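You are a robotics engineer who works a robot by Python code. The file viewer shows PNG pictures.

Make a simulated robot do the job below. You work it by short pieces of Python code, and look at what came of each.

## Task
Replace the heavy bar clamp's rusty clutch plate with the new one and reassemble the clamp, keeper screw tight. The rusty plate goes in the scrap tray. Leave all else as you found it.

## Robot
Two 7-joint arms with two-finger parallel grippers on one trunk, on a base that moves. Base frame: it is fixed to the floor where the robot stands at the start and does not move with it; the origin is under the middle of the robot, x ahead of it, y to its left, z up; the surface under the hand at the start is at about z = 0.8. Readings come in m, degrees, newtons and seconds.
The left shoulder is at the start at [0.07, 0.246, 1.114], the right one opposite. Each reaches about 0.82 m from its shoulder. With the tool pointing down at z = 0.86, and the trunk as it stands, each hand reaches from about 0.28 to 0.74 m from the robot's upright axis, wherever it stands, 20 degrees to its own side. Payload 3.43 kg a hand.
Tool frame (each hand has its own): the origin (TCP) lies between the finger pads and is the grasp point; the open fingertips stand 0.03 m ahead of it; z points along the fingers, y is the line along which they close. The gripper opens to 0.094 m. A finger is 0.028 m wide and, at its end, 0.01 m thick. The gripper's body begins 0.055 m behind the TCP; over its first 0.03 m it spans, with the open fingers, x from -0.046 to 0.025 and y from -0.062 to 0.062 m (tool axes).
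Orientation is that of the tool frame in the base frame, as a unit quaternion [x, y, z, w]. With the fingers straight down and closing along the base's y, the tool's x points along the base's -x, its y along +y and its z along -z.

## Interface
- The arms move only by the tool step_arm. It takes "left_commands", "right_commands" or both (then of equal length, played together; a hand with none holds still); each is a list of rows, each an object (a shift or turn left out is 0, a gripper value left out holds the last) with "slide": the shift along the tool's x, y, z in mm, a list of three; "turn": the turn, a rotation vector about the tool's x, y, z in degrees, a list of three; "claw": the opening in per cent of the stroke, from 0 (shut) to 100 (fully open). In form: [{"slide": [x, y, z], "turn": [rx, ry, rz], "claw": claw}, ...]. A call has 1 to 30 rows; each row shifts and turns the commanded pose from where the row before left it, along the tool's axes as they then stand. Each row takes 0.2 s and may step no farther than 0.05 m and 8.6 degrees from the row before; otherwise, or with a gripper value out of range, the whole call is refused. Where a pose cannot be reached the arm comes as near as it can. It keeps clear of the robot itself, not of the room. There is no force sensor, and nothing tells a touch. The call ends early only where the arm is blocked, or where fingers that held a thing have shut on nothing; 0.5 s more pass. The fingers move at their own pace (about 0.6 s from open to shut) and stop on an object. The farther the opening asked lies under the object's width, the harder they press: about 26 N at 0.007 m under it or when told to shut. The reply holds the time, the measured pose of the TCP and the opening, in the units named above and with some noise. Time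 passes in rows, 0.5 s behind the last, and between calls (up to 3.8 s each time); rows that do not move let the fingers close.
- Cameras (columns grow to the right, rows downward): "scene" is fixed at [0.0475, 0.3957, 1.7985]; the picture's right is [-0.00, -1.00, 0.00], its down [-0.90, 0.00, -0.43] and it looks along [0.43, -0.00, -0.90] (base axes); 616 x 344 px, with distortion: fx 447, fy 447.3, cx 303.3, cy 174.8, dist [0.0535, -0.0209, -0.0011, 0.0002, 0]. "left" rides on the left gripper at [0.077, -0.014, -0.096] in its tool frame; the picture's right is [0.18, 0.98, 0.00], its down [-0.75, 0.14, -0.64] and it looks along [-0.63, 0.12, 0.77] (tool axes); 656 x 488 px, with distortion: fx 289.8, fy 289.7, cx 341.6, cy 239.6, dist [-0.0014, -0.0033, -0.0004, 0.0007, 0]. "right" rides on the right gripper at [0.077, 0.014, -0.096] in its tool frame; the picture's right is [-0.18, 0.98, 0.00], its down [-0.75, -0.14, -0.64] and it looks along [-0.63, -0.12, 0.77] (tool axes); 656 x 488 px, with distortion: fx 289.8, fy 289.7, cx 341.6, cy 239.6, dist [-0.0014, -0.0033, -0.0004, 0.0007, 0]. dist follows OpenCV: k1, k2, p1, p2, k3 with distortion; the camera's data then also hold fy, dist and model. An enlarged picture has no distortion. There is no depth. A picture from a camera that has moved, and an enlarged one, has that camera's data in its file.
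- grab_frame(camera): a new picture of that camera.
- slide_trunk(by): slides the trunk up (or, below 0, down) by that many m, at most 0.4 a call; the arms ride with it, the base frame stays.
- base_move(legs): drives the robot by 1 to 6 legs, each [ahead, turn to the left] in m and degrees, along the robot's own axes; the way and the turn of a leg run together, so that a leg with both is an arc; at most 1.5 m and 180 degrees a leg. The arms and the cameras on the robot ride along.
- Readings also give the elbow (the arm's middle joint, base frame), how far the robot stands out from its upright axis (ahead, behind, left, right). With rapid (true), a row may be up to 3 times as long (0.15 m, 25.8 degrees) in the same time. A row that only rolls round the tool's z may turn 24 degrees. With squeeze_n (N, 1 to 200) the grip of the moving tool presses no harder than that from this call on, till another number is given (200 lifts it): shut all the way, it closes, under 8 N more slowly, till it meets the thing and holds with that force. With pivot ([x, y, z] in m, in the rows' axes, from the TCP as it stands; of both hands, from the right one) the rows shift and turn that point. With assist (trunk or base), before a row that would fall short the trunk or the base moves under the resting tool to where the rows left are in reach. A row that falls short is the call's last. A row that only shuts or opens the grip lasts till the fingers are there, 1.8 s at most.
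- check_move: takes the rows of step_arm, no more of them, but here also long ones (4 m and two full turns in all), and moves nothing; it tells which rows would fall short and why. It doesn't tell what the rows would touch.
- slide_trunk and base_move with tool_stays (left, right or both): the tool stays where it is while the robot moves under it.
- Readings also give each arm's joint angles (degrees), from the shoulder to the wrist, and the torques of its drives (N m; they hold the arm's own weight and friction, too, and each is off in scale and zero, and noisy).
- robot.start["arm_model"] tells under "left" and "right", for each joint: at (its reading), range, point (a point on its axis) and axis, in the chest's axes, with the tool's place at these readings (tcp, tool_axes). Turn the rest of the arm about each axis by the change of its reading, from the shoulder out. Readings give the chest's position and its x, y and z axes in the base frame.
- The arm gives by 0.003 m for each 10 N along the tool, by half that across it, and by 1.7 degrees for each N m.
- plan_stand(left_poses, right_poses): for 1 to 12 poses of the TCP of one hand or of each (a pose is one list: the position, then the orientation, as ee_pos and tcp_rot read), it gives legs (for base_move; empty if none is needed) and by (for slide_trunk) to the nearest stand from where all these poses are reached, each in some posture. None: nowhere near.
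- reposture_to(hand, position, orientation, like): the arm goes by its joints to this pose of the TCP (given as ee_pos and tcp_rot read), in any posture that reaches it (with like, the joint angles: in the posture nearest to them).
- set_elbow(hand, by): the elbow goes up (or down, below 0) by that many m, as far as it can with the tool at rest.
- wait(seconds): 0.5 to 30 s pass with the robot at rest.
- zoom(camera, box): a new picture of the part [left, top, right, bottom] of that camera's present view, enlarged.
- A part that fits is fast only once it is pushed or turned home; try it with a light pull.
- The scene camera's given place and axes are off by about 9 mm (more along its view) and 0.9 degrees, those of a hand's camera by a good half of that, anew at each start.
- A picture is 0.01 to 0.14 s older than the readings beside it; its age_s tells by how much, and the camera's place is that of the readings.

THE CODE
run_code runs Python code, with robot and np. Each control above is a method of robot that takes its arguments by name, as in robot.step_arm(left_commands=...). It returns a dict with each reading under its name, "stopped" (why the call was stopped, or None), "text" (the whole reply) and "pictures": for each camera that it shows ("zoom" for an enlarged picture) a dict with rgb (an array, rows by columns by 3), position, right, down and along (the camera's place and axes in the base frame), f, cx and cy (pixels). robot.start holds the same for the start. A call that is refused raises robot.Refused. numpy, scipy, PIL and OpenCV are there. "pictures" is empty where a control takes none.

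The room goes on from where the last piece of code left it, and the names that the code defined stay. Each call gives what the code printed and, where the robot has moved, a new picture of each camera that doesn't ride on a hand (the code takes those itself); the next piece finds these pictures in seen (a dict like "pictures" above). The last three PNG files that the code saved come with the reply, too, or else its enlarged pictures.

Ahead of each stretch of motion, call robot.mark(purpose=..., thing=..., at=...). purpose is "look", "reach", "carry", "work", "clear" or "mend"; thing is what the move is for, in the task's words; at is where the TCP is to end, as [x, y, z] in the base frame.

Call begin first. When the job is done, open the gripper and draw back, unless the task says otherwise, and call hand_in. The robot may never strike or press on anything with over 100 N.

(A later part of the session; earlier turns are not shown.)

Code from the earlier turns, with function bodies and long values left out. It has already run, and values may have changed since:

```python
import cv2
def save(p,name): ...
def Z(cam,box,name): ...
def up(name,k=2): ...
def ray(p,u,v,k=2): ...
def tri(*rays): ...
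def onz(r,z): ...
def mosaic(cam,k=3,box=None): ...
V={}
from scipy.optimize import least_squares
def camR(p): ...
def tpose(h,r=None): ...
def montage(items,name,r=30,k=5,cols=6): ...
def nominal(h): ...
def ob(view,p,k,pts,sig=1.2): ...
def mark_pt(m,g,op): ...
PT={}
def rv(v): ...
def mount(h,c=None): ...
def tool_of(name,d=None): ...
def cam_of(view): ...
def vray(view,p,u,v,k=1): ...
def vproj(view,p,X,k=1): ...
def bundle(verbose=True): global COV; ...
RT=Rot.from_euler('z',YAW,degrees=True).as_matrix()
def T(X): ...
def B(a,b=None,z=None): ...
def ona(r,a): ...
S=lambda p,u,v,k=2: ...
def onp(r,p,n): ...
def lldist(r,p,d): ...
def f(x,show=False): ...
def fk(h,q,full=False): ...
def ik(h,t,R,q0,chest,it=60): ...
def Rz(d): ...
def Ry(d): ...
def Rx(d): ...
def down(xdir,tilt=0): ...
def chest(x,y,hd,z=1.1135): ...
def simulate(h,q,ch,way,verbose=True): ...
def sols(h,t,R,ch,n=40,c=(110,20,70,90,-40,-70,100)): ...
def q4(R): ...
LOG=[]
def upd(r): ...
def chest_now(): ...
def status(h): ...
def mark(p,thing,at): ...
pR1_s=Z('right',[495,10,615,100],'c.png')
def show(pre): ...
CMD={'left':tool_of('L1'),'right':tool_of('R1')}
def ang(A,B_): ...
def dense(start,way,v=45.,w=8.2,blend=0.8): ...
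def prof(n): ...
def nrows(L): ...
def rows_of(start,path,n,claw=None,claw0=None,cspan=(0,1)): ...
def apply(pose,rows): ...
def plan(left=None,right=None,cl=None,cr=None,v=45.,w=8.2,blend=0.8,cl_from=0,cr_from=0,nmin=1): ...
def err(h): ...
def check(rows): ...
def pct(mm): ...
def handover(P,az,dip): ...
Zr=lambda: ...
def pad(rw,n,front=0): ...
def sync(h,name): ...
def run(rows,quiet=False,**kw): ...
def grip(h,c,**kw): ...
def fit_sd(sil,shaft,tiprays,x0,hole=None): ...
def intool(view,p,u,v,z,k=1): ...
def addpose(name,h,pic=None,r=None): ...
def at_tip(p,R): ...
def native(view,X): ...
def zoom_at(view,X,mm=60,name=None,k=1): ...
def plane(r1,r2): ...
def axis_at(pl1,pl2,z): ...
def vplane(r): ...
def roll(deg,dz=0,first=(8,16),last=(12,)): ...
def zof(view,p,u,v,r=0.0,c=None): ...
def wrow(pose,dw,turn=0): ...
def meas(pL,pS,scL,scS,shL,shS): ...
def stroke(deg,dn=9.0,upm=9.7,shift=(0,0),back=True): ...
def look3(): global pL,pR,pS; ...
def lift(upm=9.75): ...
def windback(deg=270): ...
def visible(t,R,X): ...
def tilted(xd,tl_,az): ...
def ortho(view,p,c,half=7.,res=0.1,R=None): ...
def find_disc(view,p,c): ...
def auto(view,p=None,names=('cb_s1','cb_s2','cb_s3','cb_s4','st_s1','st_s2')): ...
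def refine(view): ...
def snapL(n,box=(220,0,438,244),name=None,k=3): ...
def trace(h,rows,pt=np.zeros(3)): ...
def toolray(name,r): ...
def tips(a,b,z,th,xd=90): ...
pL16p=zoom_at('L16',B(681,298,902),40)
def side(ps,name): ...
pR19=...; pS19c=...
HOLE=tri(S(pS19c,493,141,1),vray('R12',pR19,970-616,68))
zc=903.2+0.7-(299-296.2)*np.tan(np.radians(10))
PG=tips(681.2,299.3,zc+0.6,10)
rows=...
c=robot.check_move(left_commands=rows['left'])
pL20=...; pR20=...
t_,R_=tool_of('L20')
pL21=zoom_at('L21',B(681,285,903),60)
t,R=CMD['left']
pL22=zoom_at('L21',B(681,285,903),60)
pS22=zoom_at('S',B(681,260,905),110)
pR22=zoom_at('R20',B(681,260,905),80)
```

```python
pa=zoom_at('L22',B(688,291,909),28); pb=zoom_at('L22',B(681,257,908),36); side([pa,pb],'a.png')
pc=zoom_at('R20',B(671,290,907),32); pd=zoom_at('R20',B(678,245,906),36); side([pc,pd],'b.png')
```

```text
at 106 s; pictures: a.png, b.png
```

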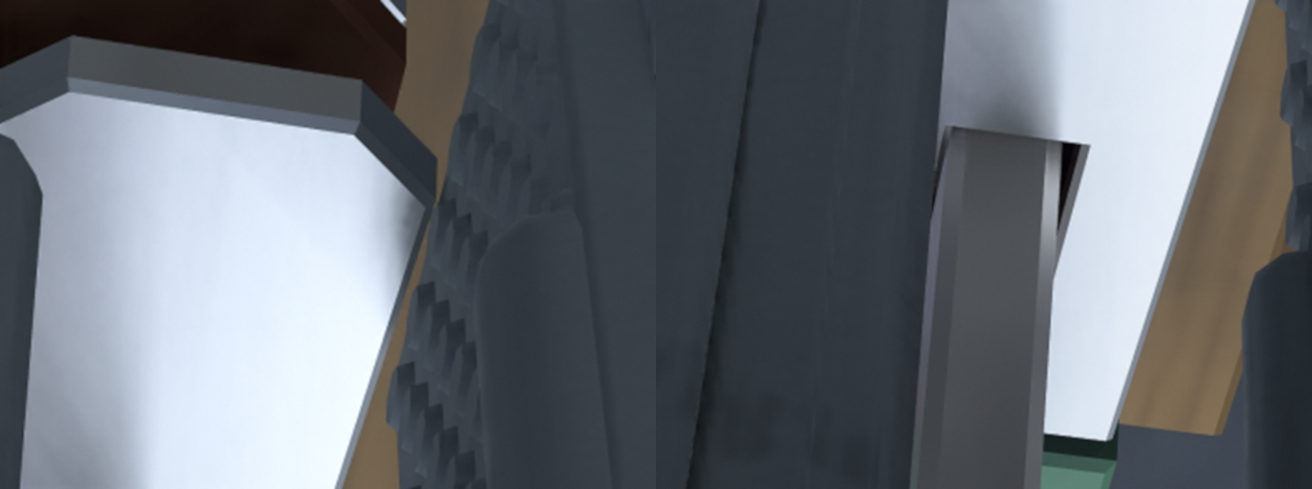

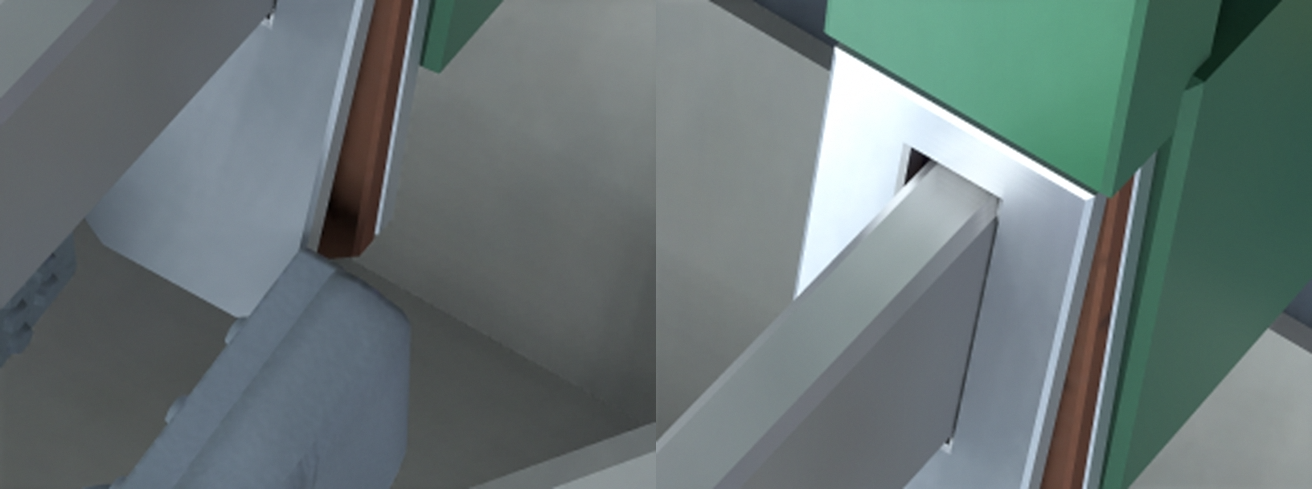

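```python
for uv in [(626,456),(579,535),(781,605),(834,529),(633,381),(511,580),(1097,548),(1098,595),(1015,711),(962,738)]: print(T(onz(vray('R1',pR1_s,*uv,2),0.8187))[:2].round(1),end=' ')
print()
PL={'ten':(64.5,-5.79,0),'tef':(64.5,5.79,0),'tnl':(60.79,-9.5,0),'tfl':(60.79,9.5,0),'ben':(65,-6,-3),'bef':(65,6,-3),'bfl':(61,10,-3),'bnl':(61,-10,-3),'tfr':(0.5,9.5,0),'tnr':(0.5,-9.5,0),'sfl':(32.1,4.25,0),'snl':(32.1,-4.25,0),'sfr':(4.5,4.25,0),'snr':(4.5,-4.25,0)}
def plate_pts(x,names):
    """x: slot centre a,b,top z (mm), then turns about a,b,z (deg)"""
    P=np.array([[PL[n][1],PL[n][0]-18.3,PL[n][2]] for n in names]); return B(x[:3])+(P@rv(np.radians(x[3:])).T)@RT.T/1e3
def fit_plate(obsv,x0,prior=None):
    def g(x):
        r=[]
        for view,p,k,d in obsv: r+=list((vproj(view,p,plate_pts(x,list(d)),k)-np.array(list(d.values()))).ravel()/k)
        if prior is not None: r+=list((x-x0)/prior)
        return np.array(r)
    s_=least_squares(g,np.array(x0,float)); print('plate',s_.x.round(2),'+-',np.sqrt(np.diag(np.linalg.pinv(s_.jac.T@s_.jac))).round(2),'rms',np.sqrt(np.mean(s_.fun**2)).round(2)); return s_.x
oL=[('L22',pa,1,{'ten':(71,92),'tef':(354,134),'tfl':(425,207),'ben':(74,36),'bef':(362,81),'bfl':(437,159)}),('L22',pb,1,{'snl':(946-656,126),'sfl':(1091-656,145),'tfr':(1109-656,441)})]
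oR=[('R20',pc,1,{'ten':(240,318),'tef':(105,244)}),('R20',pd,1,{'tnr':(1086-656,201),'tfr':(836-656,52),'sfr':(905-656,143)})]
x=fit_plate(oL,[681,253,907,4,0,0]); x=fit_plate(oL+oR,x)
t_,R_=tool_of('L22'); print((plate_pts(x,['tnl','tfl','bnl','bfl','tnr','tfr'])-t_)@R_*1e3)
print('finger',intool('L22',pL21,511,15,.02986))
for uv in [(419,288),(393,378),(455,125)]: print('stud',intool('L22',pa,*uv,.0275))
print('bar',T(onz(vray('L22',pb,953-656,128),.9075)),T(onz(vray('L22',pb,1062-656,143),.9075)))
```

```text
[512.6 459.7] [520.1 459.9] [520.1 486.5] [512.5 486.8] [506.6 455.6] [525.7 455.6] [506.5 516.3] [510.2 520. ] [522.  520.1] [525.8 516.4] 
plate [681.67 252.88 906.37   5.56  -0.05  -0.02] +- [0.04 0.24 0.2  0.1  0.18 0.05] rms 3.86
plate [681.44 253.38 906.61   5.93  -0.01  -0.21] +- [0.02 0.03 0.03 0.05 0.15 0.03] rms 4.08
[[ -3.7968  -9.4405  28.5244]
 [ -3.8534   9.5594  28.5651]
 [ -2.7734  -9.9435  31.3517]
 [ -2.833   10.0564  31.3945]
 [-61.7914  -9.6485  45.0007]
 [-61.8479   9.3514  45.0413]]
finger [13.7087 10.4561 29.86  ]
stud [-7.0205 10.0105 27.5   ]
stud [-11.8285   9.858   27.5   ]
stud [ 1.1628  9.8286 27.5   ]
bar [678.0921 266.0022 907.5   ] [683.9397 265.9646 907.5   ]
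at 106 s; pictures: none, as the robot has not moved
```

```python
PL.update(sfl=(31.5,3.75,0),snl=(31.5,-3.75,0),sfr=(4.6,3.75,0),snr=(4.6,-3.75,0))
x=fit_plate(oL,[681,253,907,4,0,0]); t_,R_=tool_of('L22'); print((plate_pts(x,['tnl','tfl','bnl','bfl'])-t_)@R_*1e3)
for view,p,k,d in oL: print((vproj(view,p,plate_pts(x,list(d)),k)-np.array(list(d.values()))).round(1).tolist())
V['R22']=mosaic('right',box=(110,0,328,320)); addpose('R22','right',V['R22']); print(auto('R22'),refine('R22'),T(tool_of('R22')[0]-tool_of('R20')[0]))
def shift(p,q,box=None):
    a=cv2.cvtColor(p['rgb'],cv2.COLOR_RGB2GRAY).astype(np.float32); b=cv2.cvtColor(q['rgb'],cv2.COLOR_RGB2GRAY).astype(np.float32)
    if box: l,t,r,bb=box; a=a[t:bb,l:r]; b=b[t:bb,l:r]
    return np.round(cv2.phaseCorrelate(a,b,cv2.createHanningWindow(a.shape[::-1],cv2.CV_32F))[0],2)
print(shift(V['R20'],V['R22'],(300,20,650,300)),shift(V['R20'],V['R22'],(30,300,280,530)))
oR=[('R22',)+o[1:] for o in oR]
x=fit_plate(oL+oR,x); print((plate_pts(x,['tnl','tfl','bnl','bfl'])-t_)@R_*1e3)
print('finger corner from right cam',T(onp(vray('R22',pc,304,249),t_+R_[:,1]*-0.01045,R_[:,1])),T(t_+R_@[-.01376,-.01045,.02986]))
```

```text
plate [681.67 253.15 906.31   5.91  -0.53   0.01] +- [0.04 0.24 0.2  0.1  0.18 0.05] rms 2.7
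[[-3.9845 -9.3901 28.9681]
 [-4.0093  9.6094 28.8238]
 [-2.9629 -9.8672 31.8005]
 [-2.989  10.1322 31.6487]]
[[0.8, 3.6], [-1.6, 5.0], [-2.0, 3.2], [0.3, -4.1], [0.6, -4.0], [0.7, -4.6]]
[[4.1, 0.1], [-0.9, 0.8], [-1.8, 0.3]]
['cb_s1', 'cb_s2'] 0.1 [-0.245  -0.0406  0.0079]
[0.19 0.07] [ 0.56 -0.06]
plate [681.41 253.57 906.53   6.18  -0.47  -0.2 ] +- [0.02 0.03 0.03 0.05 0.15 0.03] rms 3.7
[[-3.6292 -9.4942 28.47  ]
 [-3.7186  9.5053 28.3617]
 [-2.5928 -9.9732 31.2968]
 [-2.6869 10.0262 31.1828]]
finger corner from right cam [671.0807 287.4692 910.4809] [671.0787 285.6345 911.4015]
at 106 s; pictures: 328_zoom.png, 329_zoom.png
```

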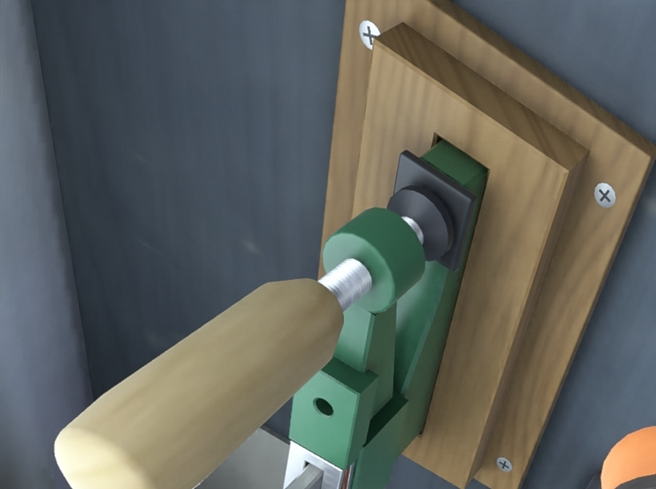

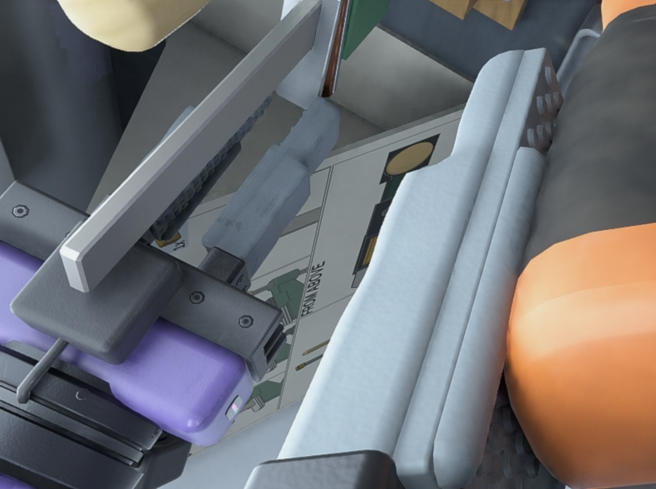

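```python
p=CMD['left']
mark('mend','top clutch plate',p[0]-[0,0,.006])
run({'left':[wrow(p,[-0.25,0,-2.5]),wrow(p,[-0.25,0,-2.5]),{'claw':pct(23)},wrow(p,[0,-0.7,-0.95]),Zr()]},quiet=True,squeeze_n=200)
run({'left':[{'claw':0}]})
snapL('L23',box=(220,82,438,244)); pL23=zoom_at('L21',B(681,285,903),60)
t,R=CMD['left']
mark('carry','top clutch plate',t+[0,0,.004])
run(plan(left=[(t+[0,0,.004],R,2.5)]))
snapL('L24',box=(220,82,438,244)); pL24=zoom_at('L21',B(681,285,903),60); side([pL23,pL24],'a.png')
pS24=zoom_at('S',B(681,260,905),110); pR24=zoom_at('R20',B(681,260,905),80); side([pS24,pR24],'b.png')
```

```text
left T [682.8 303.1 932.1] x [ 0.002  0.985 -0.171] z [ 0.001 -0.171 -0.985] open 19.1 q [94.6, 13.7, 83.0, 59.7, -42.6, -100.9, -38.9] tq [19.81, 0.21, 7.25, -1.13, 0.11, 0.21, -0.01]
   err mm [ 2.53 -0.76 -1.35] deg [ 0.13 -0.07 -0.09] t 107.6 chest z 1.1125
L23 ['cb_s2', 'cb_s3'] 2.5 TCP [682.15 303.25 931.82] err [ 1.85 -0.56 -1.63] [ 0.17 -0.02 -0.03]
left T [681.5 302.6 937.1] x [ 0.002  0.985 -0.174] z [ 0.001 -0.174 -0.985] open 19.1 q [95.1, 13.8, 83.0, 59.8, -42.1, -101.3, -38.7] tq [20.58, 1.15, 7.44, -0.49, 0.21, 0.1, 0.03]
   err mm [ 1.21 -1.21 -0.35] deg [-0.03 -0.06 -0.09] t 108.4 chest z 1.1125
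L24 ['cb_s2', 'cb_s3'] 6.3 TCP [681.92 303.57 936.6 ] err [ 1.62 -0.24 -0.85] [ 0.05 -0.01 -0.09]
at 108 s; pictures: scene, a.png, b.png
```

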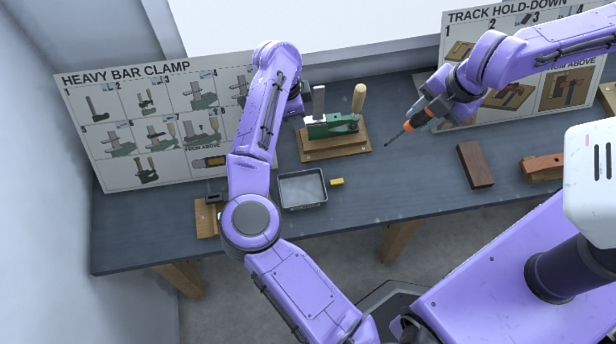

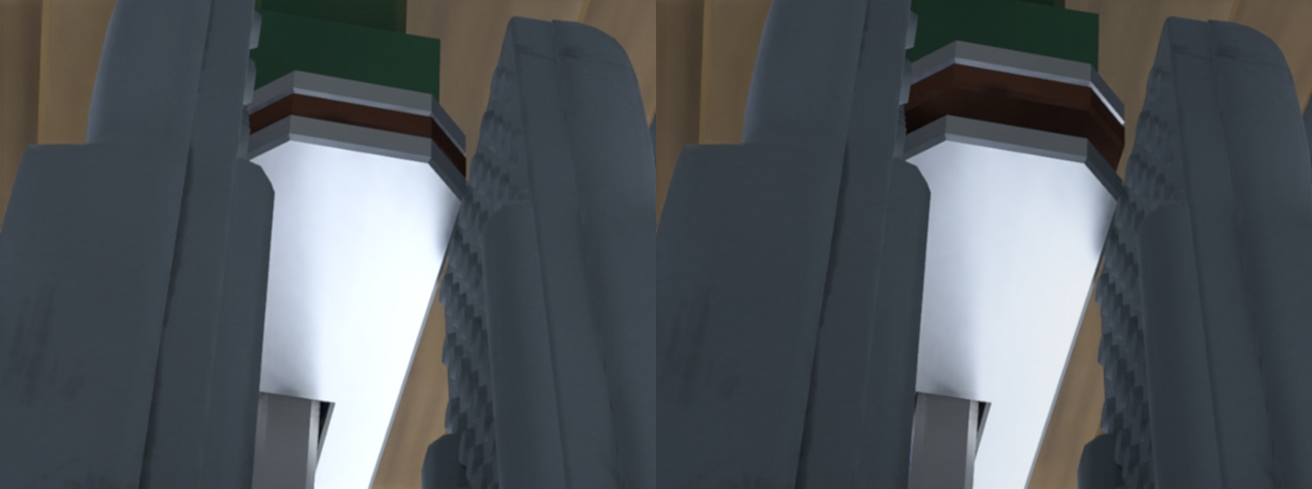

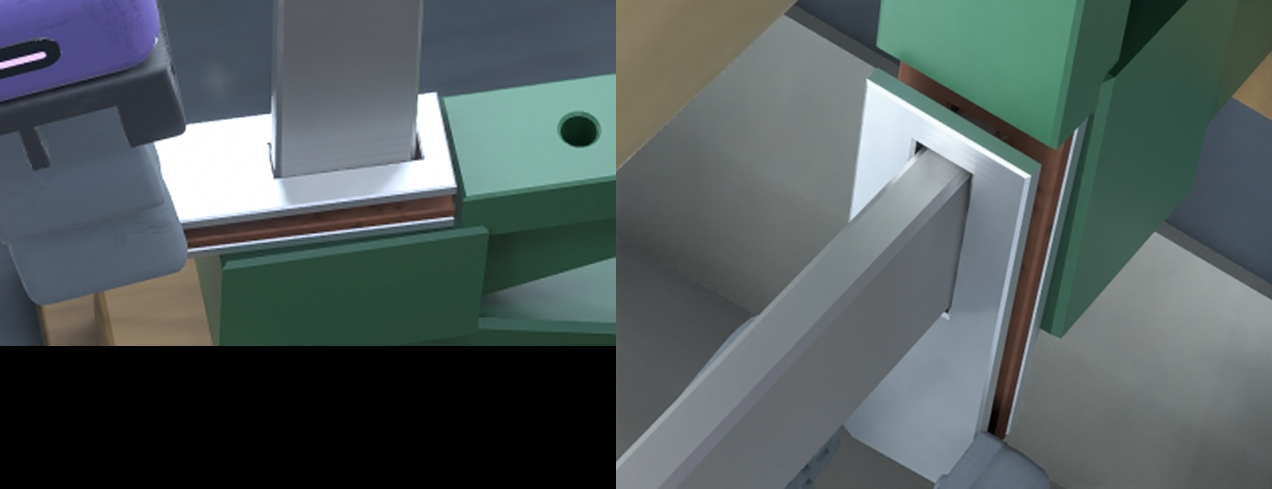

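```python
for L in LOG[-7:]: print(L['t'],L['chest position'],L['robot x, y, heading'],L['trunk travel left (down, up)'],L['left_joint angles'])
t,R=CMD['left']
mark('carry','top clutch plate',t+[0,0,.14])
run(plan(left=[(t+B(-1.0,0.3,5),R,5),(t+B(-0.9,0.6,60),R,14)],blend=0.5))
snapL('L25',box=(220,0,438,244)); pL25=zoom_at('L21',B(681,275,903),75)
pS25=zoom_at('S',B(681,260,968),110); pR25=zoom_at('R20',B(681,260,968),80); side([pL25,pR25],'a.png'); save(pS25,'b.png')
```

```text
99.6 [0.1472, 0.0479, 1.1145] [0.1448, 0.0476, 36.3] [-0.694, 0.146] [78.1, 39.7, 91.7, 45.0, -22.8, -112.2, -75.5]
103.4 [0.1466, 0.0469, 1.1099] [0.1448, 0.0476, 36.3] [-0.694, 0.146] [95.7, 14.0, 81.5, 60.2, -41.5, -99.9, -39.4]
104.4 [0.1466, 0.0469, 1.1099] [0.1448, 0.0476, 36.4] [-0.694, 0.146] [95.8, 14.1, 81.5, 60.3, -41.5, -100.0, -39.4]
105.5 [0.1485, 0.0476, 1.1125] [0.1448, 0.0476, 36.3] [-0.694, 0.146] [95.1, 14.0, 83.4, 59.9, -42.1, -101.6, -38.5]
107.0 [0.1486, 0.0477, 1.1125] [0.1448, 0.0476, 36.3] [-0.694, 0.146] [94.6, 13.8, 83.1, 59.8, -42.6, -100.9, -38.9]
107.6 [0.1485, 0.0477, 1.1125] [0.1448, 0.0476, 36.4] [-0.694, 0.146] [94.6, 13.7, 83.0, 59.7, -42.6, -100.9, -38.9]
108.4 [0.1486, 0.0477, 1.1125] [0.1448, 0.0476, 36.3] [-0.694, 0.146] [95.1, 13.8, 83.0, 59.8, -42.1, -101.3, -38.7]
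left T [679.9 305.2 994.9] x [ 0.002  0.985 -0.171] z [ 0.001 -0.171 -0.985] open 19.1 q [100.0, 13.6, 85.0, 58.8, -36.2, -108.6, -34.8] tq [20.55, 1.65, 7.31, -0.63, 0.23, 0.14, 0.01]
   err mm [ 0.49  0.77 -2.55] deg [ 0.13 -0.07 -0.09] t 110.4 chest z 1.1138
L25 ['cb_s2', 'cb_s3'] 1.0 TCP [680.18 304.42 995.15] err [ 0.78  0.01 -2.3 ] [ 0.11 -0.01 -0.06]
at 110 s; pictures: scene, a.png, b.png
```

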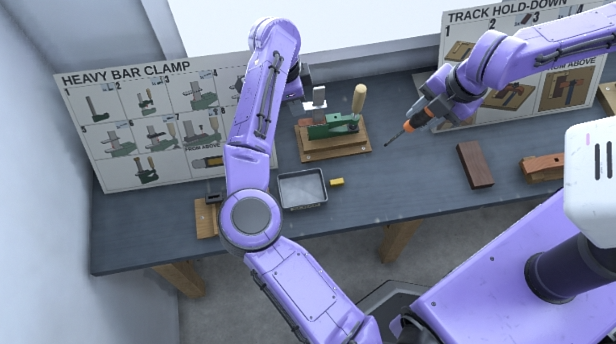

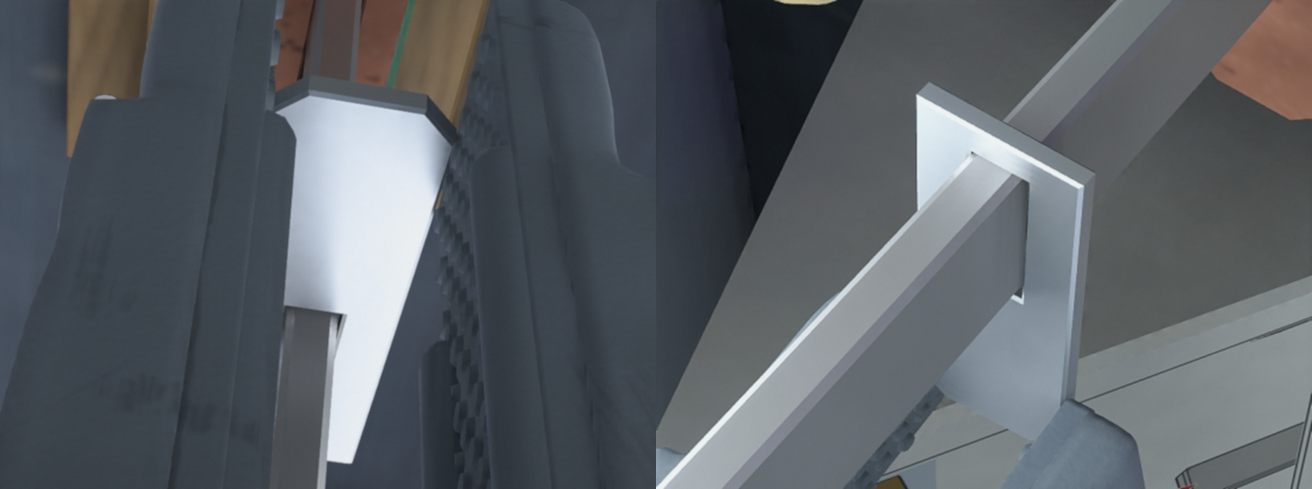

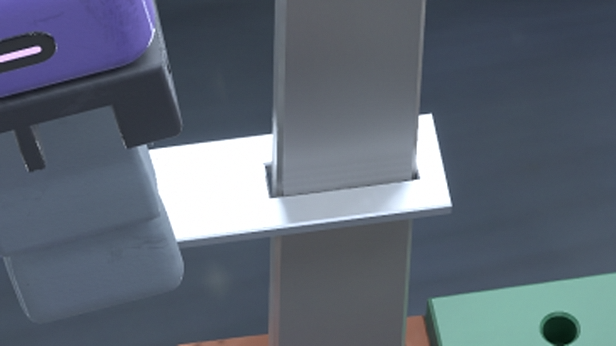

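```python
t,R=CMD['left']
Rp=down(180,10); PD=(B(452,560,806.0+28.7+0.5),Rp)
rows=plan(left=[(t+B(0.4,0,80),R,15),(t+B(-25,20,88),down(97,10),25),(PD[0]+B(20,-20,80),down(174,10),40),(PD[0]+B(0,0,24),Rp,30),(PD[0]+B(0,0,4),Rp,8),(PD[0],Rp,2)],blend=0.7)
c=robot.check_move(left_commands=rows['left']); print(len(rows['left']),c['text'])
if 'every row' in c['text']:
    mark('carry','top clutch plate',PD[0])
    run(rows)
    snapL('L26',box=(110,82,546,320),name='a.png')
    pS26=zoom_at('S',B(681,260,905),110); pR26=zoom_at('R20',B(681,260,905),80); side([pS26,pR26],'b.png')
```

```text
25 every row is in reach
left T [453.7 559.3 834.8] x [-0.984  0.002 -0.178] z [ 0.178 -0.    -0.984] open 19.2 q [103.5, 73.4, 59.8, 104.5, -71.3, -73.1, 26.1] tq [10.33, -2.5, 7.09, -0.44, -0.16, 0.29, 0.04]
   err mm [ 1.71 -0.73 -0.4 ] deg [ 0.01 -0.26 -0.09] t 115.7 chest z 1.1133
L26 ['st_s2'] 1.7 TCP [453.31 559.99 834.73] err [ 1.31 -0.01 -0.47] [-0.   -0.22  0.04]
at 116 s; pictures: scene, a.png, b.png
```

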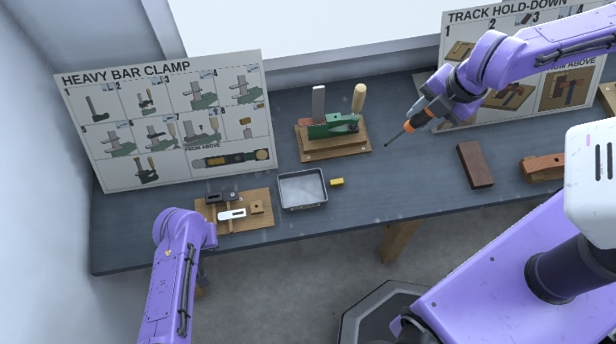

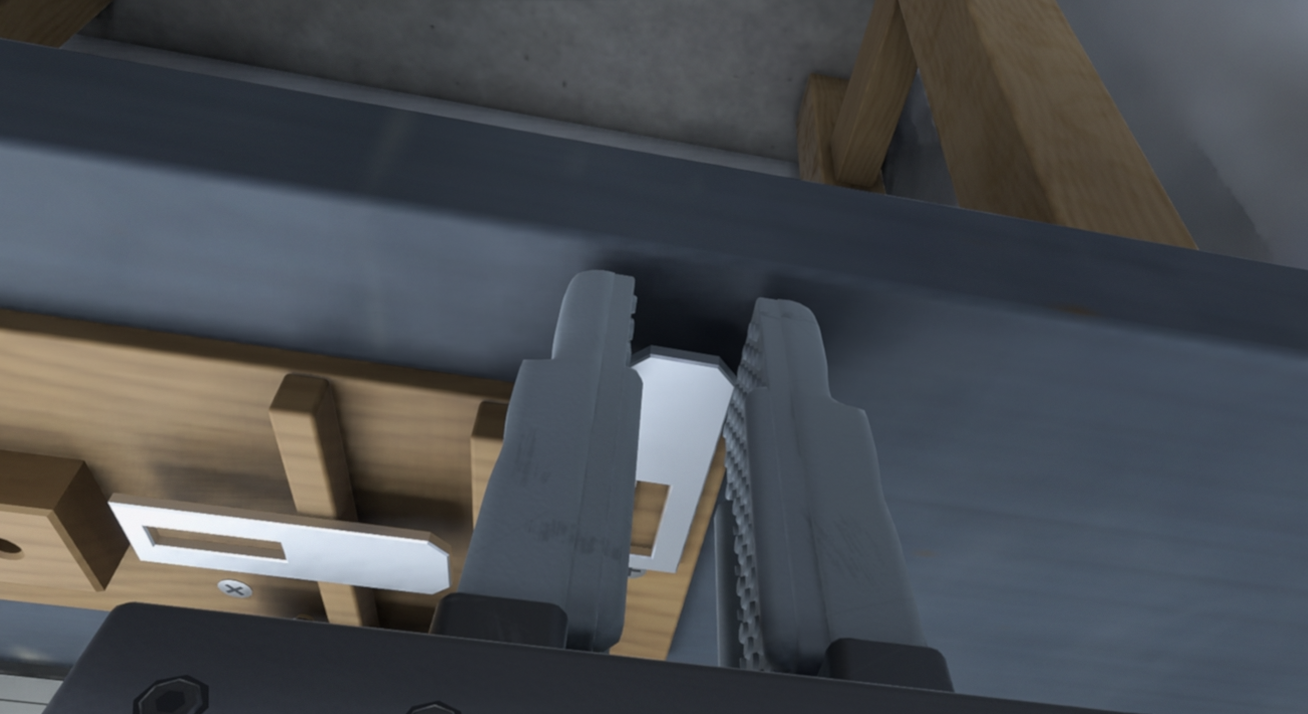

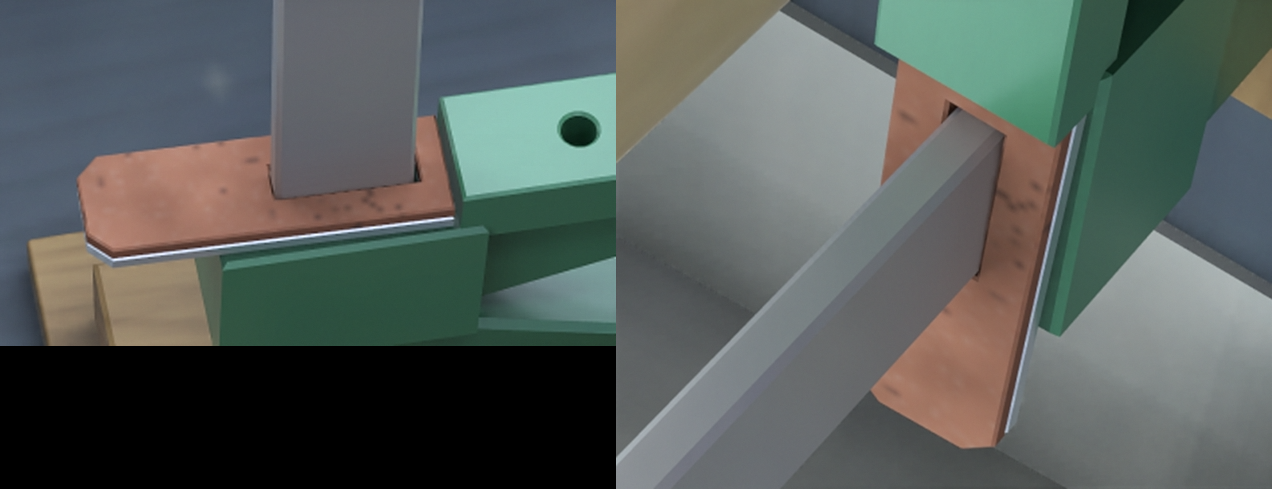

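```python
TOP_DOWN=tool_of('L26'); pL26=zoom_at('L21',B(681,275,903),75)
t,R=CMD['left']; R10=down(90,10)
mark('clear','top clutch plate',t+[0,0,.04])
run({'left':[{'claw':pct(29)}]},quiet=True)
RG=(B(680.3,303.9,930.3),R10)
rows=plan(left=[(t+B(-3,0,35),R,18),tips(590,420,925,10,125),tips(678,325,932,10,92)+(35,),(RG[0]+B(0,6,9),R10,14),RG+(3.5,)],blend=1.2)
c=robot.check_move(left_commands=rows['left']); print(len(rows['left']),c['text']); trace('left',rows,np.array([-.046,0,-.06]))
if 'every row' in c['text']:
    mark('reach','rusty clutch plate',RG[0])
    run(rows)
    snapL('L27',box=(220,82,438,244))
    pL27=zoom_at('L20',B(681,298,903),50,'a.png',2)
    V['R27']=mosaic('right',box=(110,0,328,320)); addpose('R27','right',V['R27']); print(auto('R27'),refine('R27'))
    pR27=zoom_at('R27',B(675,290,900),55); pS27=zoom_at('S',B(510,520,810),200); side([pR27,pS27],'b.png')
```

```text
20 every row is in reach
[[486, 560, 909], [485, 560, 923], [490, 553, 939], [507, 531, 952], [526, 506, 964], [545, 482, 976], [562, 458, 989], [579, 434, 1001], [596, 411, 1013], [613, 387, 1021], [630, 363, 1024], [648, 338, 1026], [665, 314, 1027], [677, 295, 1026], [680, 284, 1017], [680, 276, 1008], [680, 273, 1004], [680, 271, 1001], [680, 270, 999], [680, 269, 997]]
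left T [680.7 302.9 930.6] x [-0.002  0.983 -0.183] z [ 0.003 -0.183 -0.983] open 29.2 q [95.8, 14.3, 80.3, 60.7, -41.2, -98.2, -40.1] tq [19.44, 0.21, 7.01, -1.17, 0.0, 0.3, -0.02]
   err mm [ 0.45 -1.04  0.3 ] deg [-0.54 -0.15  0.17] t 120.7 chest z 1.1128
L27 ['cb_s2', 'cb_s3'] 2.6 TCP [680.33 303.62 929.48] err [ 0.03 -0.28 -0.82] [-0.43 -0.16  0.25]
['cb_s1', 'cb_s2'] 0.2
at 121 s; pictures: scene, a.png, b.png
```

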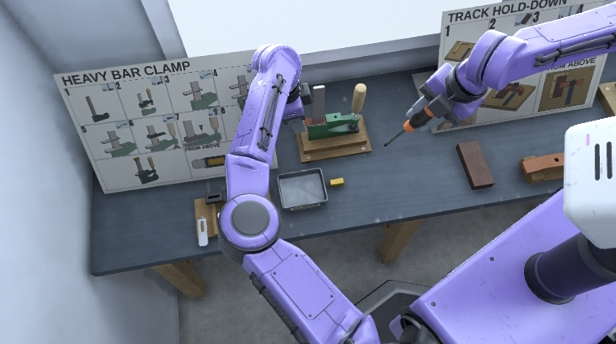

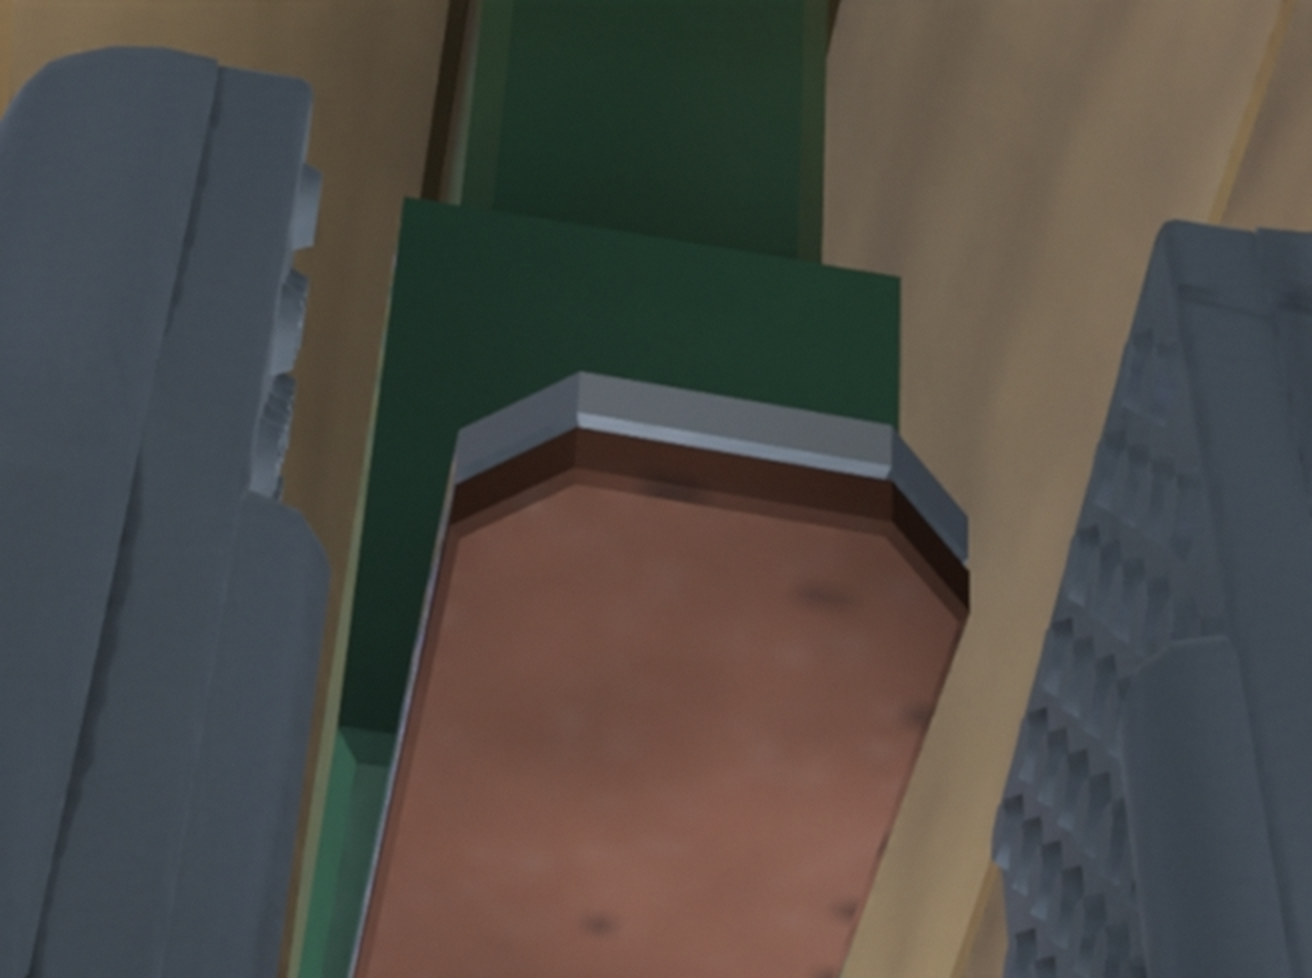

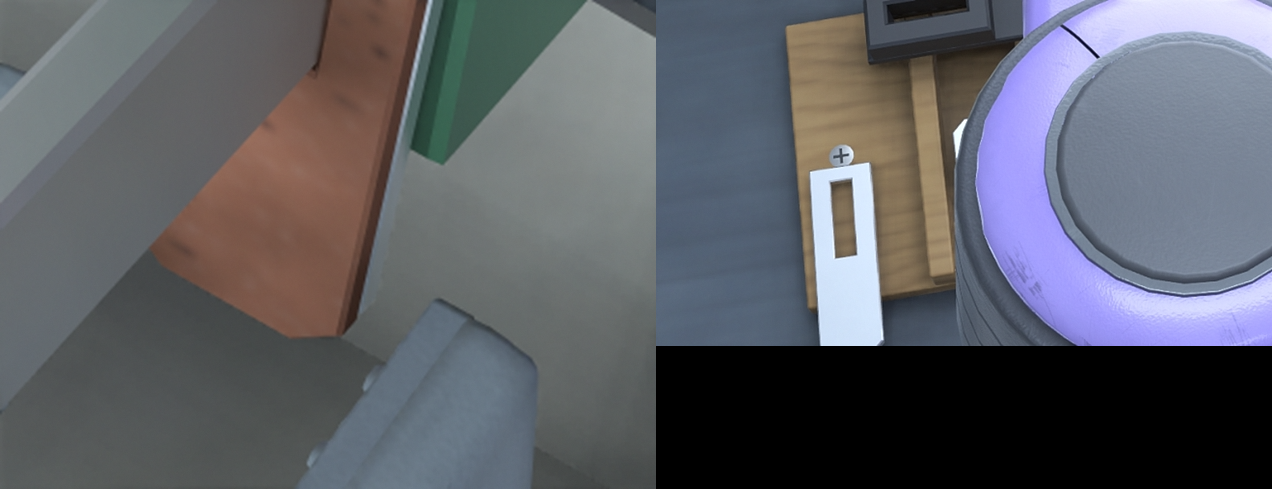

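```python
ob('L27',pL27,2,{'u_nl':(455,485),'u_en':(577,429),'u_ef':(892,480),'u_fl':(969,570),'ut_en':(577,482),'ut_ef':(886,533),'ut_nl':(457,538),'jaw_bnl':(404,198),'jaw_bfl':(901,278)},3)
ob('R27',pR27,1,{'ut_en':(292,337),'ut_ef':(160,263),'ut_nl':(335,335),'u_nl':(357,317),'@L27:f--':(438,298)},2)
bundle(False); show(('u_','ut','q2','q1'))
t_,R_=tool_of('L27'); print(T(t_),T(tool_of('L23')[0]),T(tool_of('L20')[0]))
for n in ('u_nl','ut_nl','ut_en','ut_ef'): print(n,R_.T@(PT[n]-t_)*1e3)
t0,R0=tool_of('L23')
for n in ('q_nl','qt_nl','qt_en','qt_ef'): print('good grip',n,R0.T@(PT[n]-t0)*1e3)
```

```text
q1_en [674.6 300.  897.6]; q1_ef [686.6 300.2 897.7]; q1_nl [670.5 295.6 897.1]; q2_nl [670.5 296.2 900.7]; u_nl [672.1 296.2 900.5]; ut_en [676.4 299.8 903.2]; ut_ef [688.2 299.5 903.2]; ut_nl [672.5 296.1 903.3]; 
[680.2332 303.6933 929.7062] [682.1587 303.2228 932.0095] [681.5095 303.9337 932.6053]
u_nl [-2.0643 -8.2135 30.0251]
ut_nl [-2.6356 -7.8838 27.2938]
ut_en [ 0.9476 -3.9637 26.7559]
ut_ef [ 0.6425  7.8538 26.8451]
good grip q_nl [ -2.3644 -11.6392  29.5296]
good grip qt_nl [ -2.7905 -11.2005  26.5934]
good grip qt_en [ 0.834  -7.39   25.9239]
good grip qt_ef [ 0.9287  4.3357 25.9494]
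at 121 s; pictures: none, as the robot has not moved
```

```python
run({'left':[wrow(CMD['left'],[0.3,-0.2,-0.7]),{'claw':0}]})
snapL('L28',box=(220,82,438,244)); pL28=zoom_at('L21',B(681,285,903),60)
t,R=CMD['left']
mark('carry','rusty clutch plate',t+[0,0,.004])
run(plan(left=[(t+[0,0,.004],R,2.5)]))
snapL('L29',box=(220,82,438,244)); pL29=zoom_at('L21',B(681,285,903),60); side([pL28,pL29],'a.png')
pS29=zoom_at('S',B(681,260,905),110); pR29=zoom_at('R20',B(681,260,905),80); side([pS29,pR29],'b.png')
```

```text
left T [679.9 303.9 928.9] x [ 0.005  0.983 -0.183] z [ 0.002 -0.183 -0.983] open 19.1 q [95.7, 14.2, 80.3, 60.4, -41.2, -98.3, -40.6] tq [19.12, 0.08, 7.13, -1.36, 0.14, 0.02, -0.04]
   err mm [-0.65  0.24 -0.7 ] deg [-0.53 -0.18 -0.24] t 121.4 chest z 1.1128
L28 ['cb_s2', 'cb_s3'] 0.5 TCP [680.74 303.96 929.16] err [ 0.14  0.26 -0.44] [-0.52 -0.12 -0.19]
left T [681.2 304.1 932. ] x [ 0.007  0.984 -0.18 ] z [-0.    -0.18  -0.984] open 19.1 q [95.3, 14.1, 81.6, 60.2, -41.6, -99.6, -40.0] tq [19.81, 1.05, 7.73, -1.23, 0.02, 0.22, 0.04]
   err mm [ 0.6  0.4 -1.6] deg [-0.36 -0.05 -0.41] t 122.2 chest z 1.1124
L29 ['cb_s2', 'cb_s3'] 0.7 TCP [681.17 303.64 932.06] err [ 0.57 -0.06 -1.54] [-0.31 -0.01 -0.36]
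at 122 s; pictures: scene, a.png, b.png
```

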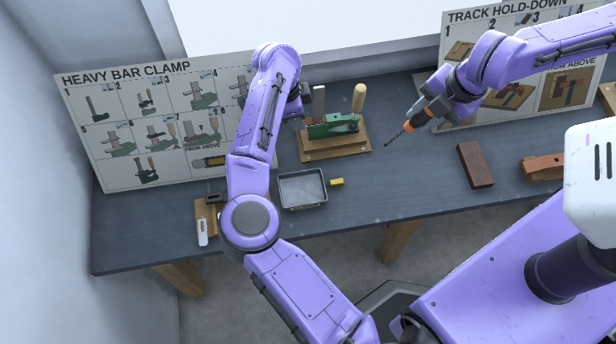

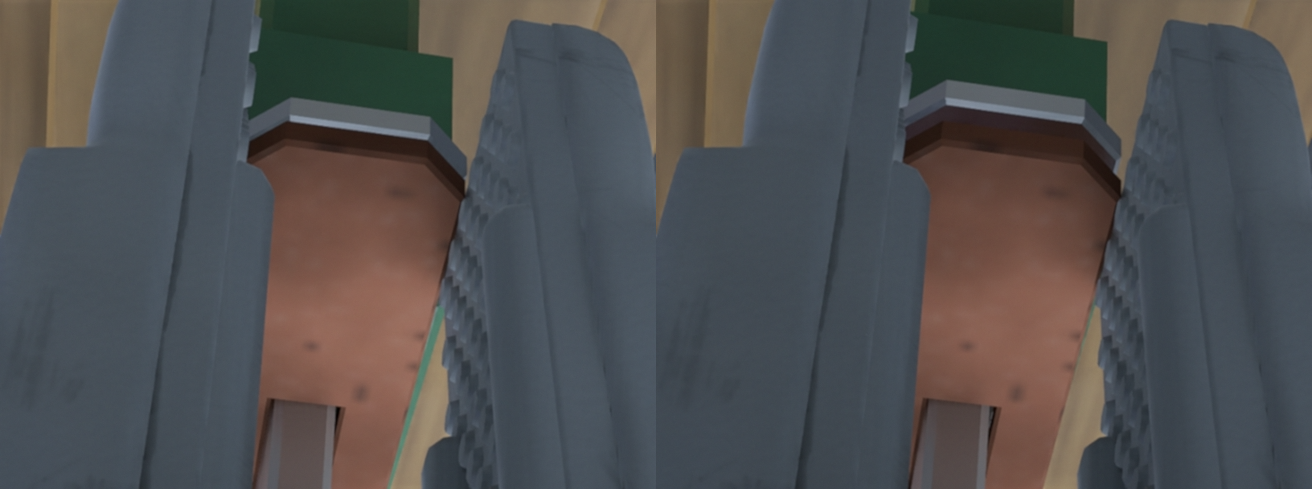

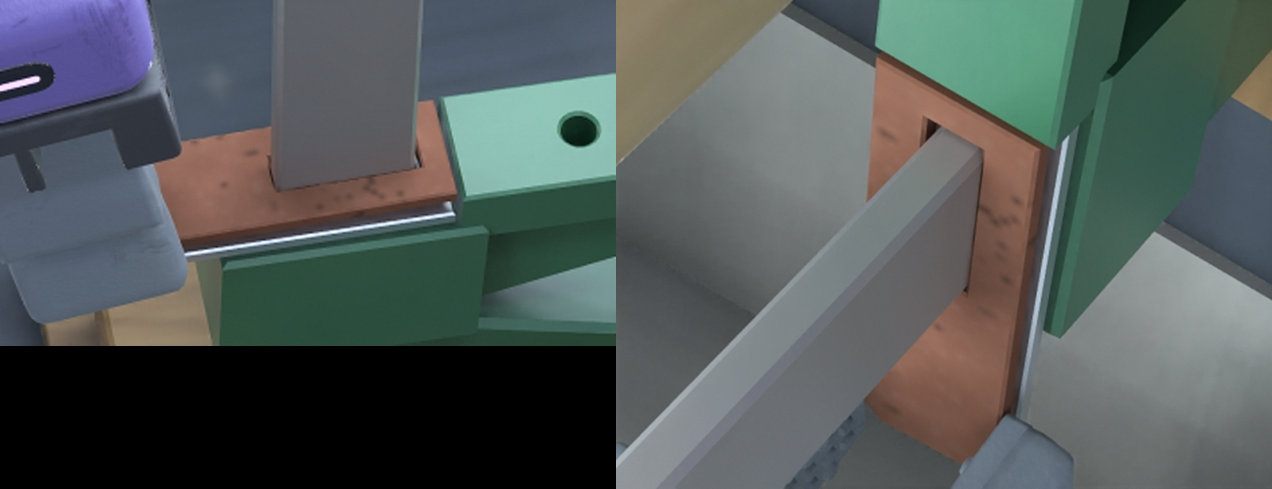

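```python
t,R=CMD['left']
Rt=down(90,7.5); TD=(B(551,341,835.5),Rt)
mark('carry','rusty clutch plate',TD[0])
rows=plan(left=[(t+B(-0.5,0.2,8),R,7),(t+B(-0.5,0.5,70),R,14)],blend=0.5)
run(rows)
pL30=zoom_at('L21',B(681,285,903),60); pR30=zoom_at('R20',B(681,260,975),80); side([pL30,pR30],'a.png')
```

```text
left T [ 680.1  304.7 1002.2] x [ 0.005  0.984 -0.179] z [ 0.001 -0.179 -0.984] open 19.0 q [101.4, 13.5, 83.5, 58.4, -34.3, -108.0, -35.8] tq [20.48, 0.29, 7.2, -1.43, 0.2, 0.13, -0.03]
   err mm [ 0.01  0.53 -1.4 ] deg [-0.28 -0.13 -0.25] t 124.4 chest z 1.1145
at 124 s; pictures: scene, a.png
```

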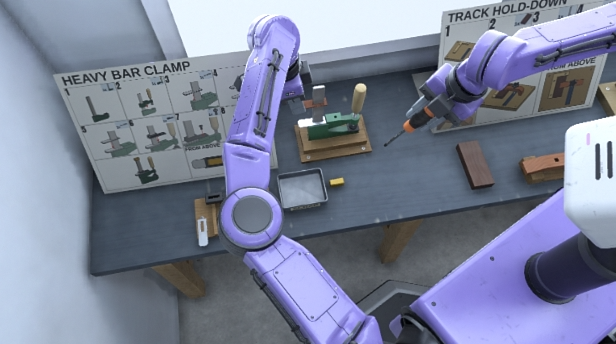

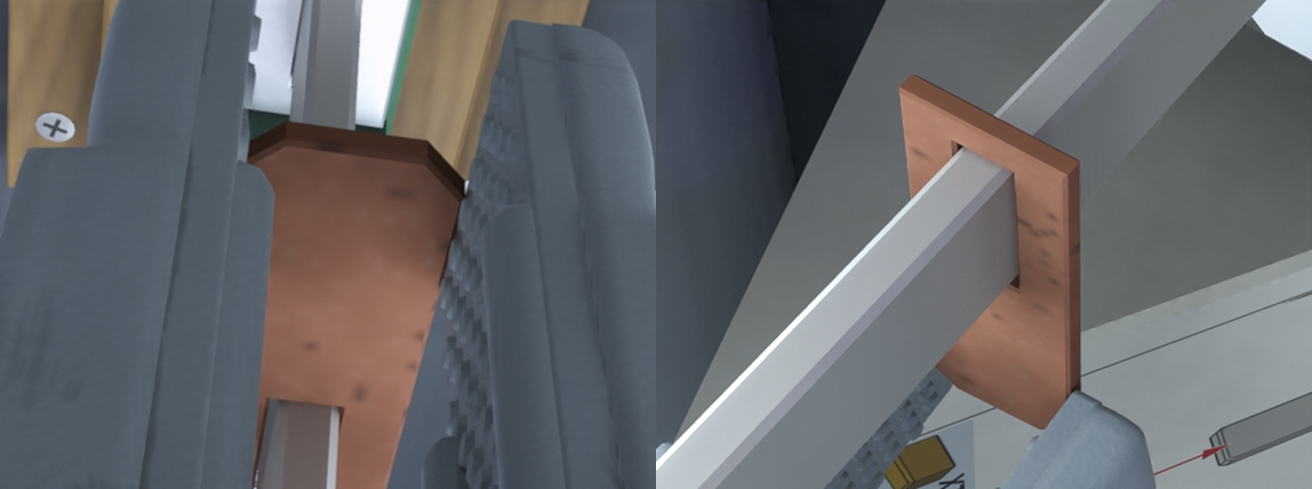

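```python
t,R=CMD['left']
rows=plan(left=[(t+B(0.2,0,73),R,15),(t+B(-30,10,80),R,25),(TD[0]+B(10,-8,120),Rt,40),(TD[0]+B(0,0,40),Rt,35),(TD[0]+B(0,0,6),Rt,14),(TD[0],Rt,3)],blend=0.7)
c=robot.check_move(left_commands=rows['left']); print(len(rows['left']),c['text']); trace('left',rows)
if 'every row' in c['text']:
    run(rows)
    snapL('L31',box=(110,0,546,320),name='a.png')
```

```text
19 every row is in reach
[[680, 304, 1009], [680, 304, 1021], [680, 304, 1036], [680, 304, 1050], [680, 304, 1065], [676, 306, 1077], [654, 313, 1081], [632, 318, 1058], [610, 323, 1026], [588, 327, 994], [567, 332, 963], [558, 336, 930], [554, 339, 896], [551, 341, 871], [551, 341, 857], [551, 341, 844], [551, 341, 839], [551, 341, 837], [551, 341, 835]]
left T [551.3 340.2 835.6] x [ 0.002  0.991 -0.136] z [-0.002 -0.136 -0.991] open 19.0 q [88.8, 40.3, 77.2, 97.8, -60.8, -86.2, -33.6] tq [14.73, 1.08, 7.3, 0.07, -0.11, 0.18, -0.06]
   err mm [ 0.3  -0.78  0.1 ] deg [-0.31  0.13 -0.12] t 128.5 chest z 1.1141
L31 ['cb_s2'] 0.3 TCP [551.19 341.22 835.68] err [0.19 0.22 0.18] [-0.34  0.06 -0.03]
at 128 s; pictures: scene, a.png
```

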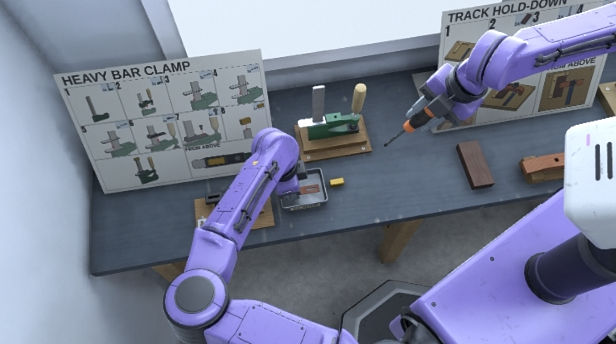

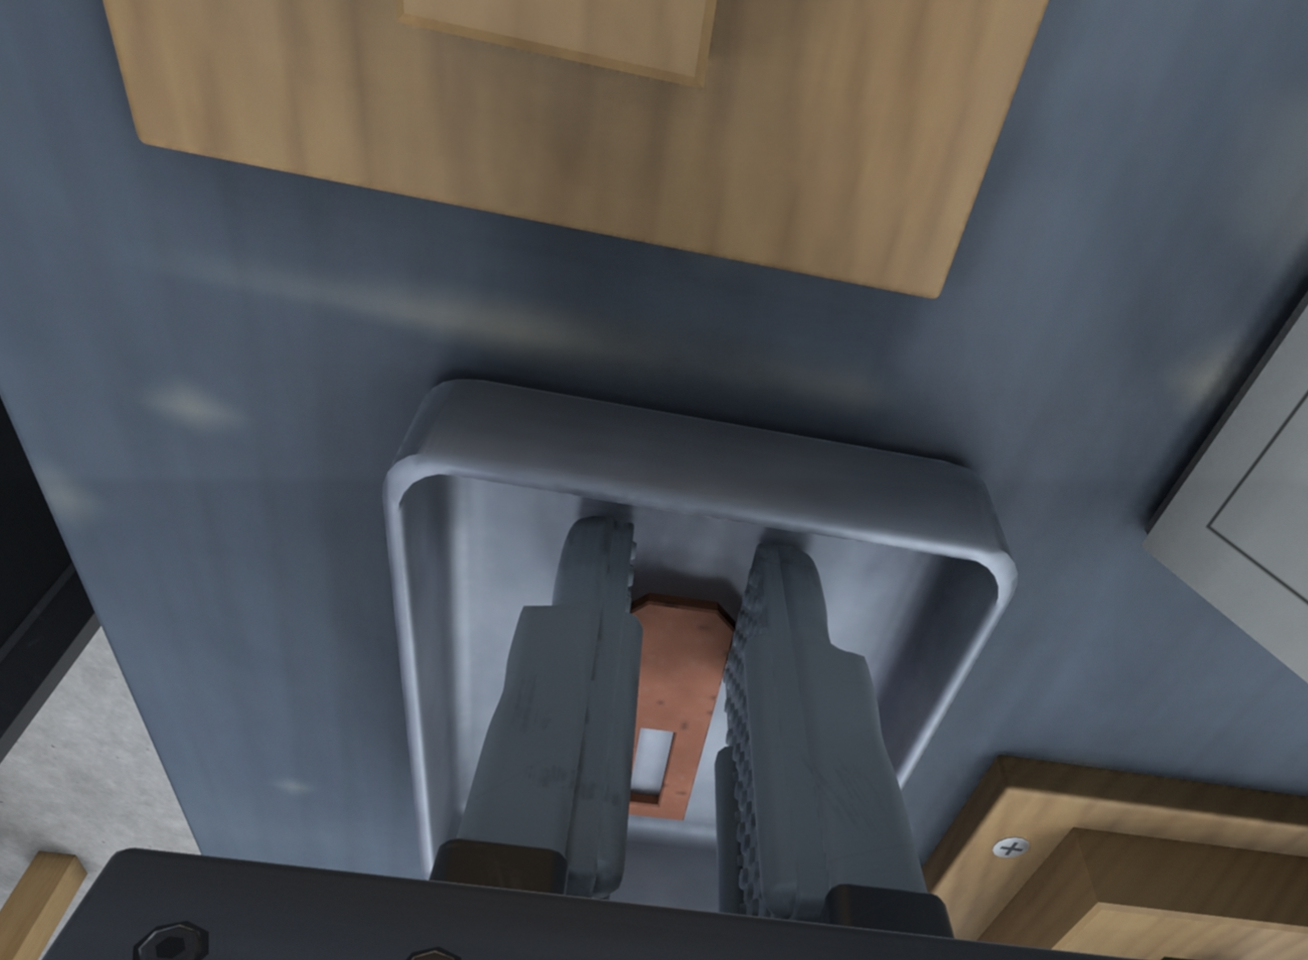

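```python
t,R=CMD['left']
mark('clear','rusty clutch plate',t+[0,0,.04])
run({'left':[{'claw':pct(28)}]},quiet=True)
NG=tips(516.0,508,815.4,17)
rows=plan(left=[(t+B(0,3,42),R,22),tips(520,480,850,16),(NG[0]+B(0,0,20),NG[1],16),(NG[0]+B(0,0,10),NG[1],6)],blend=1.0)
c=robot.check_move(left_commands=rows['left']); print(len(rows['left']),c['text']); trace('left',rows,np.array([.014,0,.03]))
if 'every row' in c['text']:
    mark('reach','new clutch plate',NG[0])
    run(rows)
    snapL('L32',box=(170,82,520,320),name='a.png')
    pL32=zoom_at('L32',B(516,490,818),75,'b.png',2)
```

```text
11 every row is in reach
[[551, 352, 812], [551, 353, 829], [549, 364, 844], [541, 401, 846], [532, 441, 846], [523, 480, 846], [519, 503, 841], [517, 515, 834], [516, 521, 828], [516, 521, 824], [516, 521, 821]]
left T [516.1 517.4 852.1] x [ 0.003  0.956 -0.292] z [-0.002 -0.292 -0.956] open 28.1 q [86.5, 56.5, 81.9, 82.6, -44.7, -94.6, -63.5] tq [15.55, 0.65, 8.1, -0.26, 0.14, 0.27, -0.04]
   err mm [ 0.11  0.62 -1.99] deg [ 0.01  0.05 -0.18] t 131.6 chest z 1.1148
L32 [] 0.0 TCP [516.27 517.04 852.54] err [ 0.27  0.27 -1.55] [-0.01  0.15 -0.09]
at 132 s; pictures: scene, a.png, b.png
```

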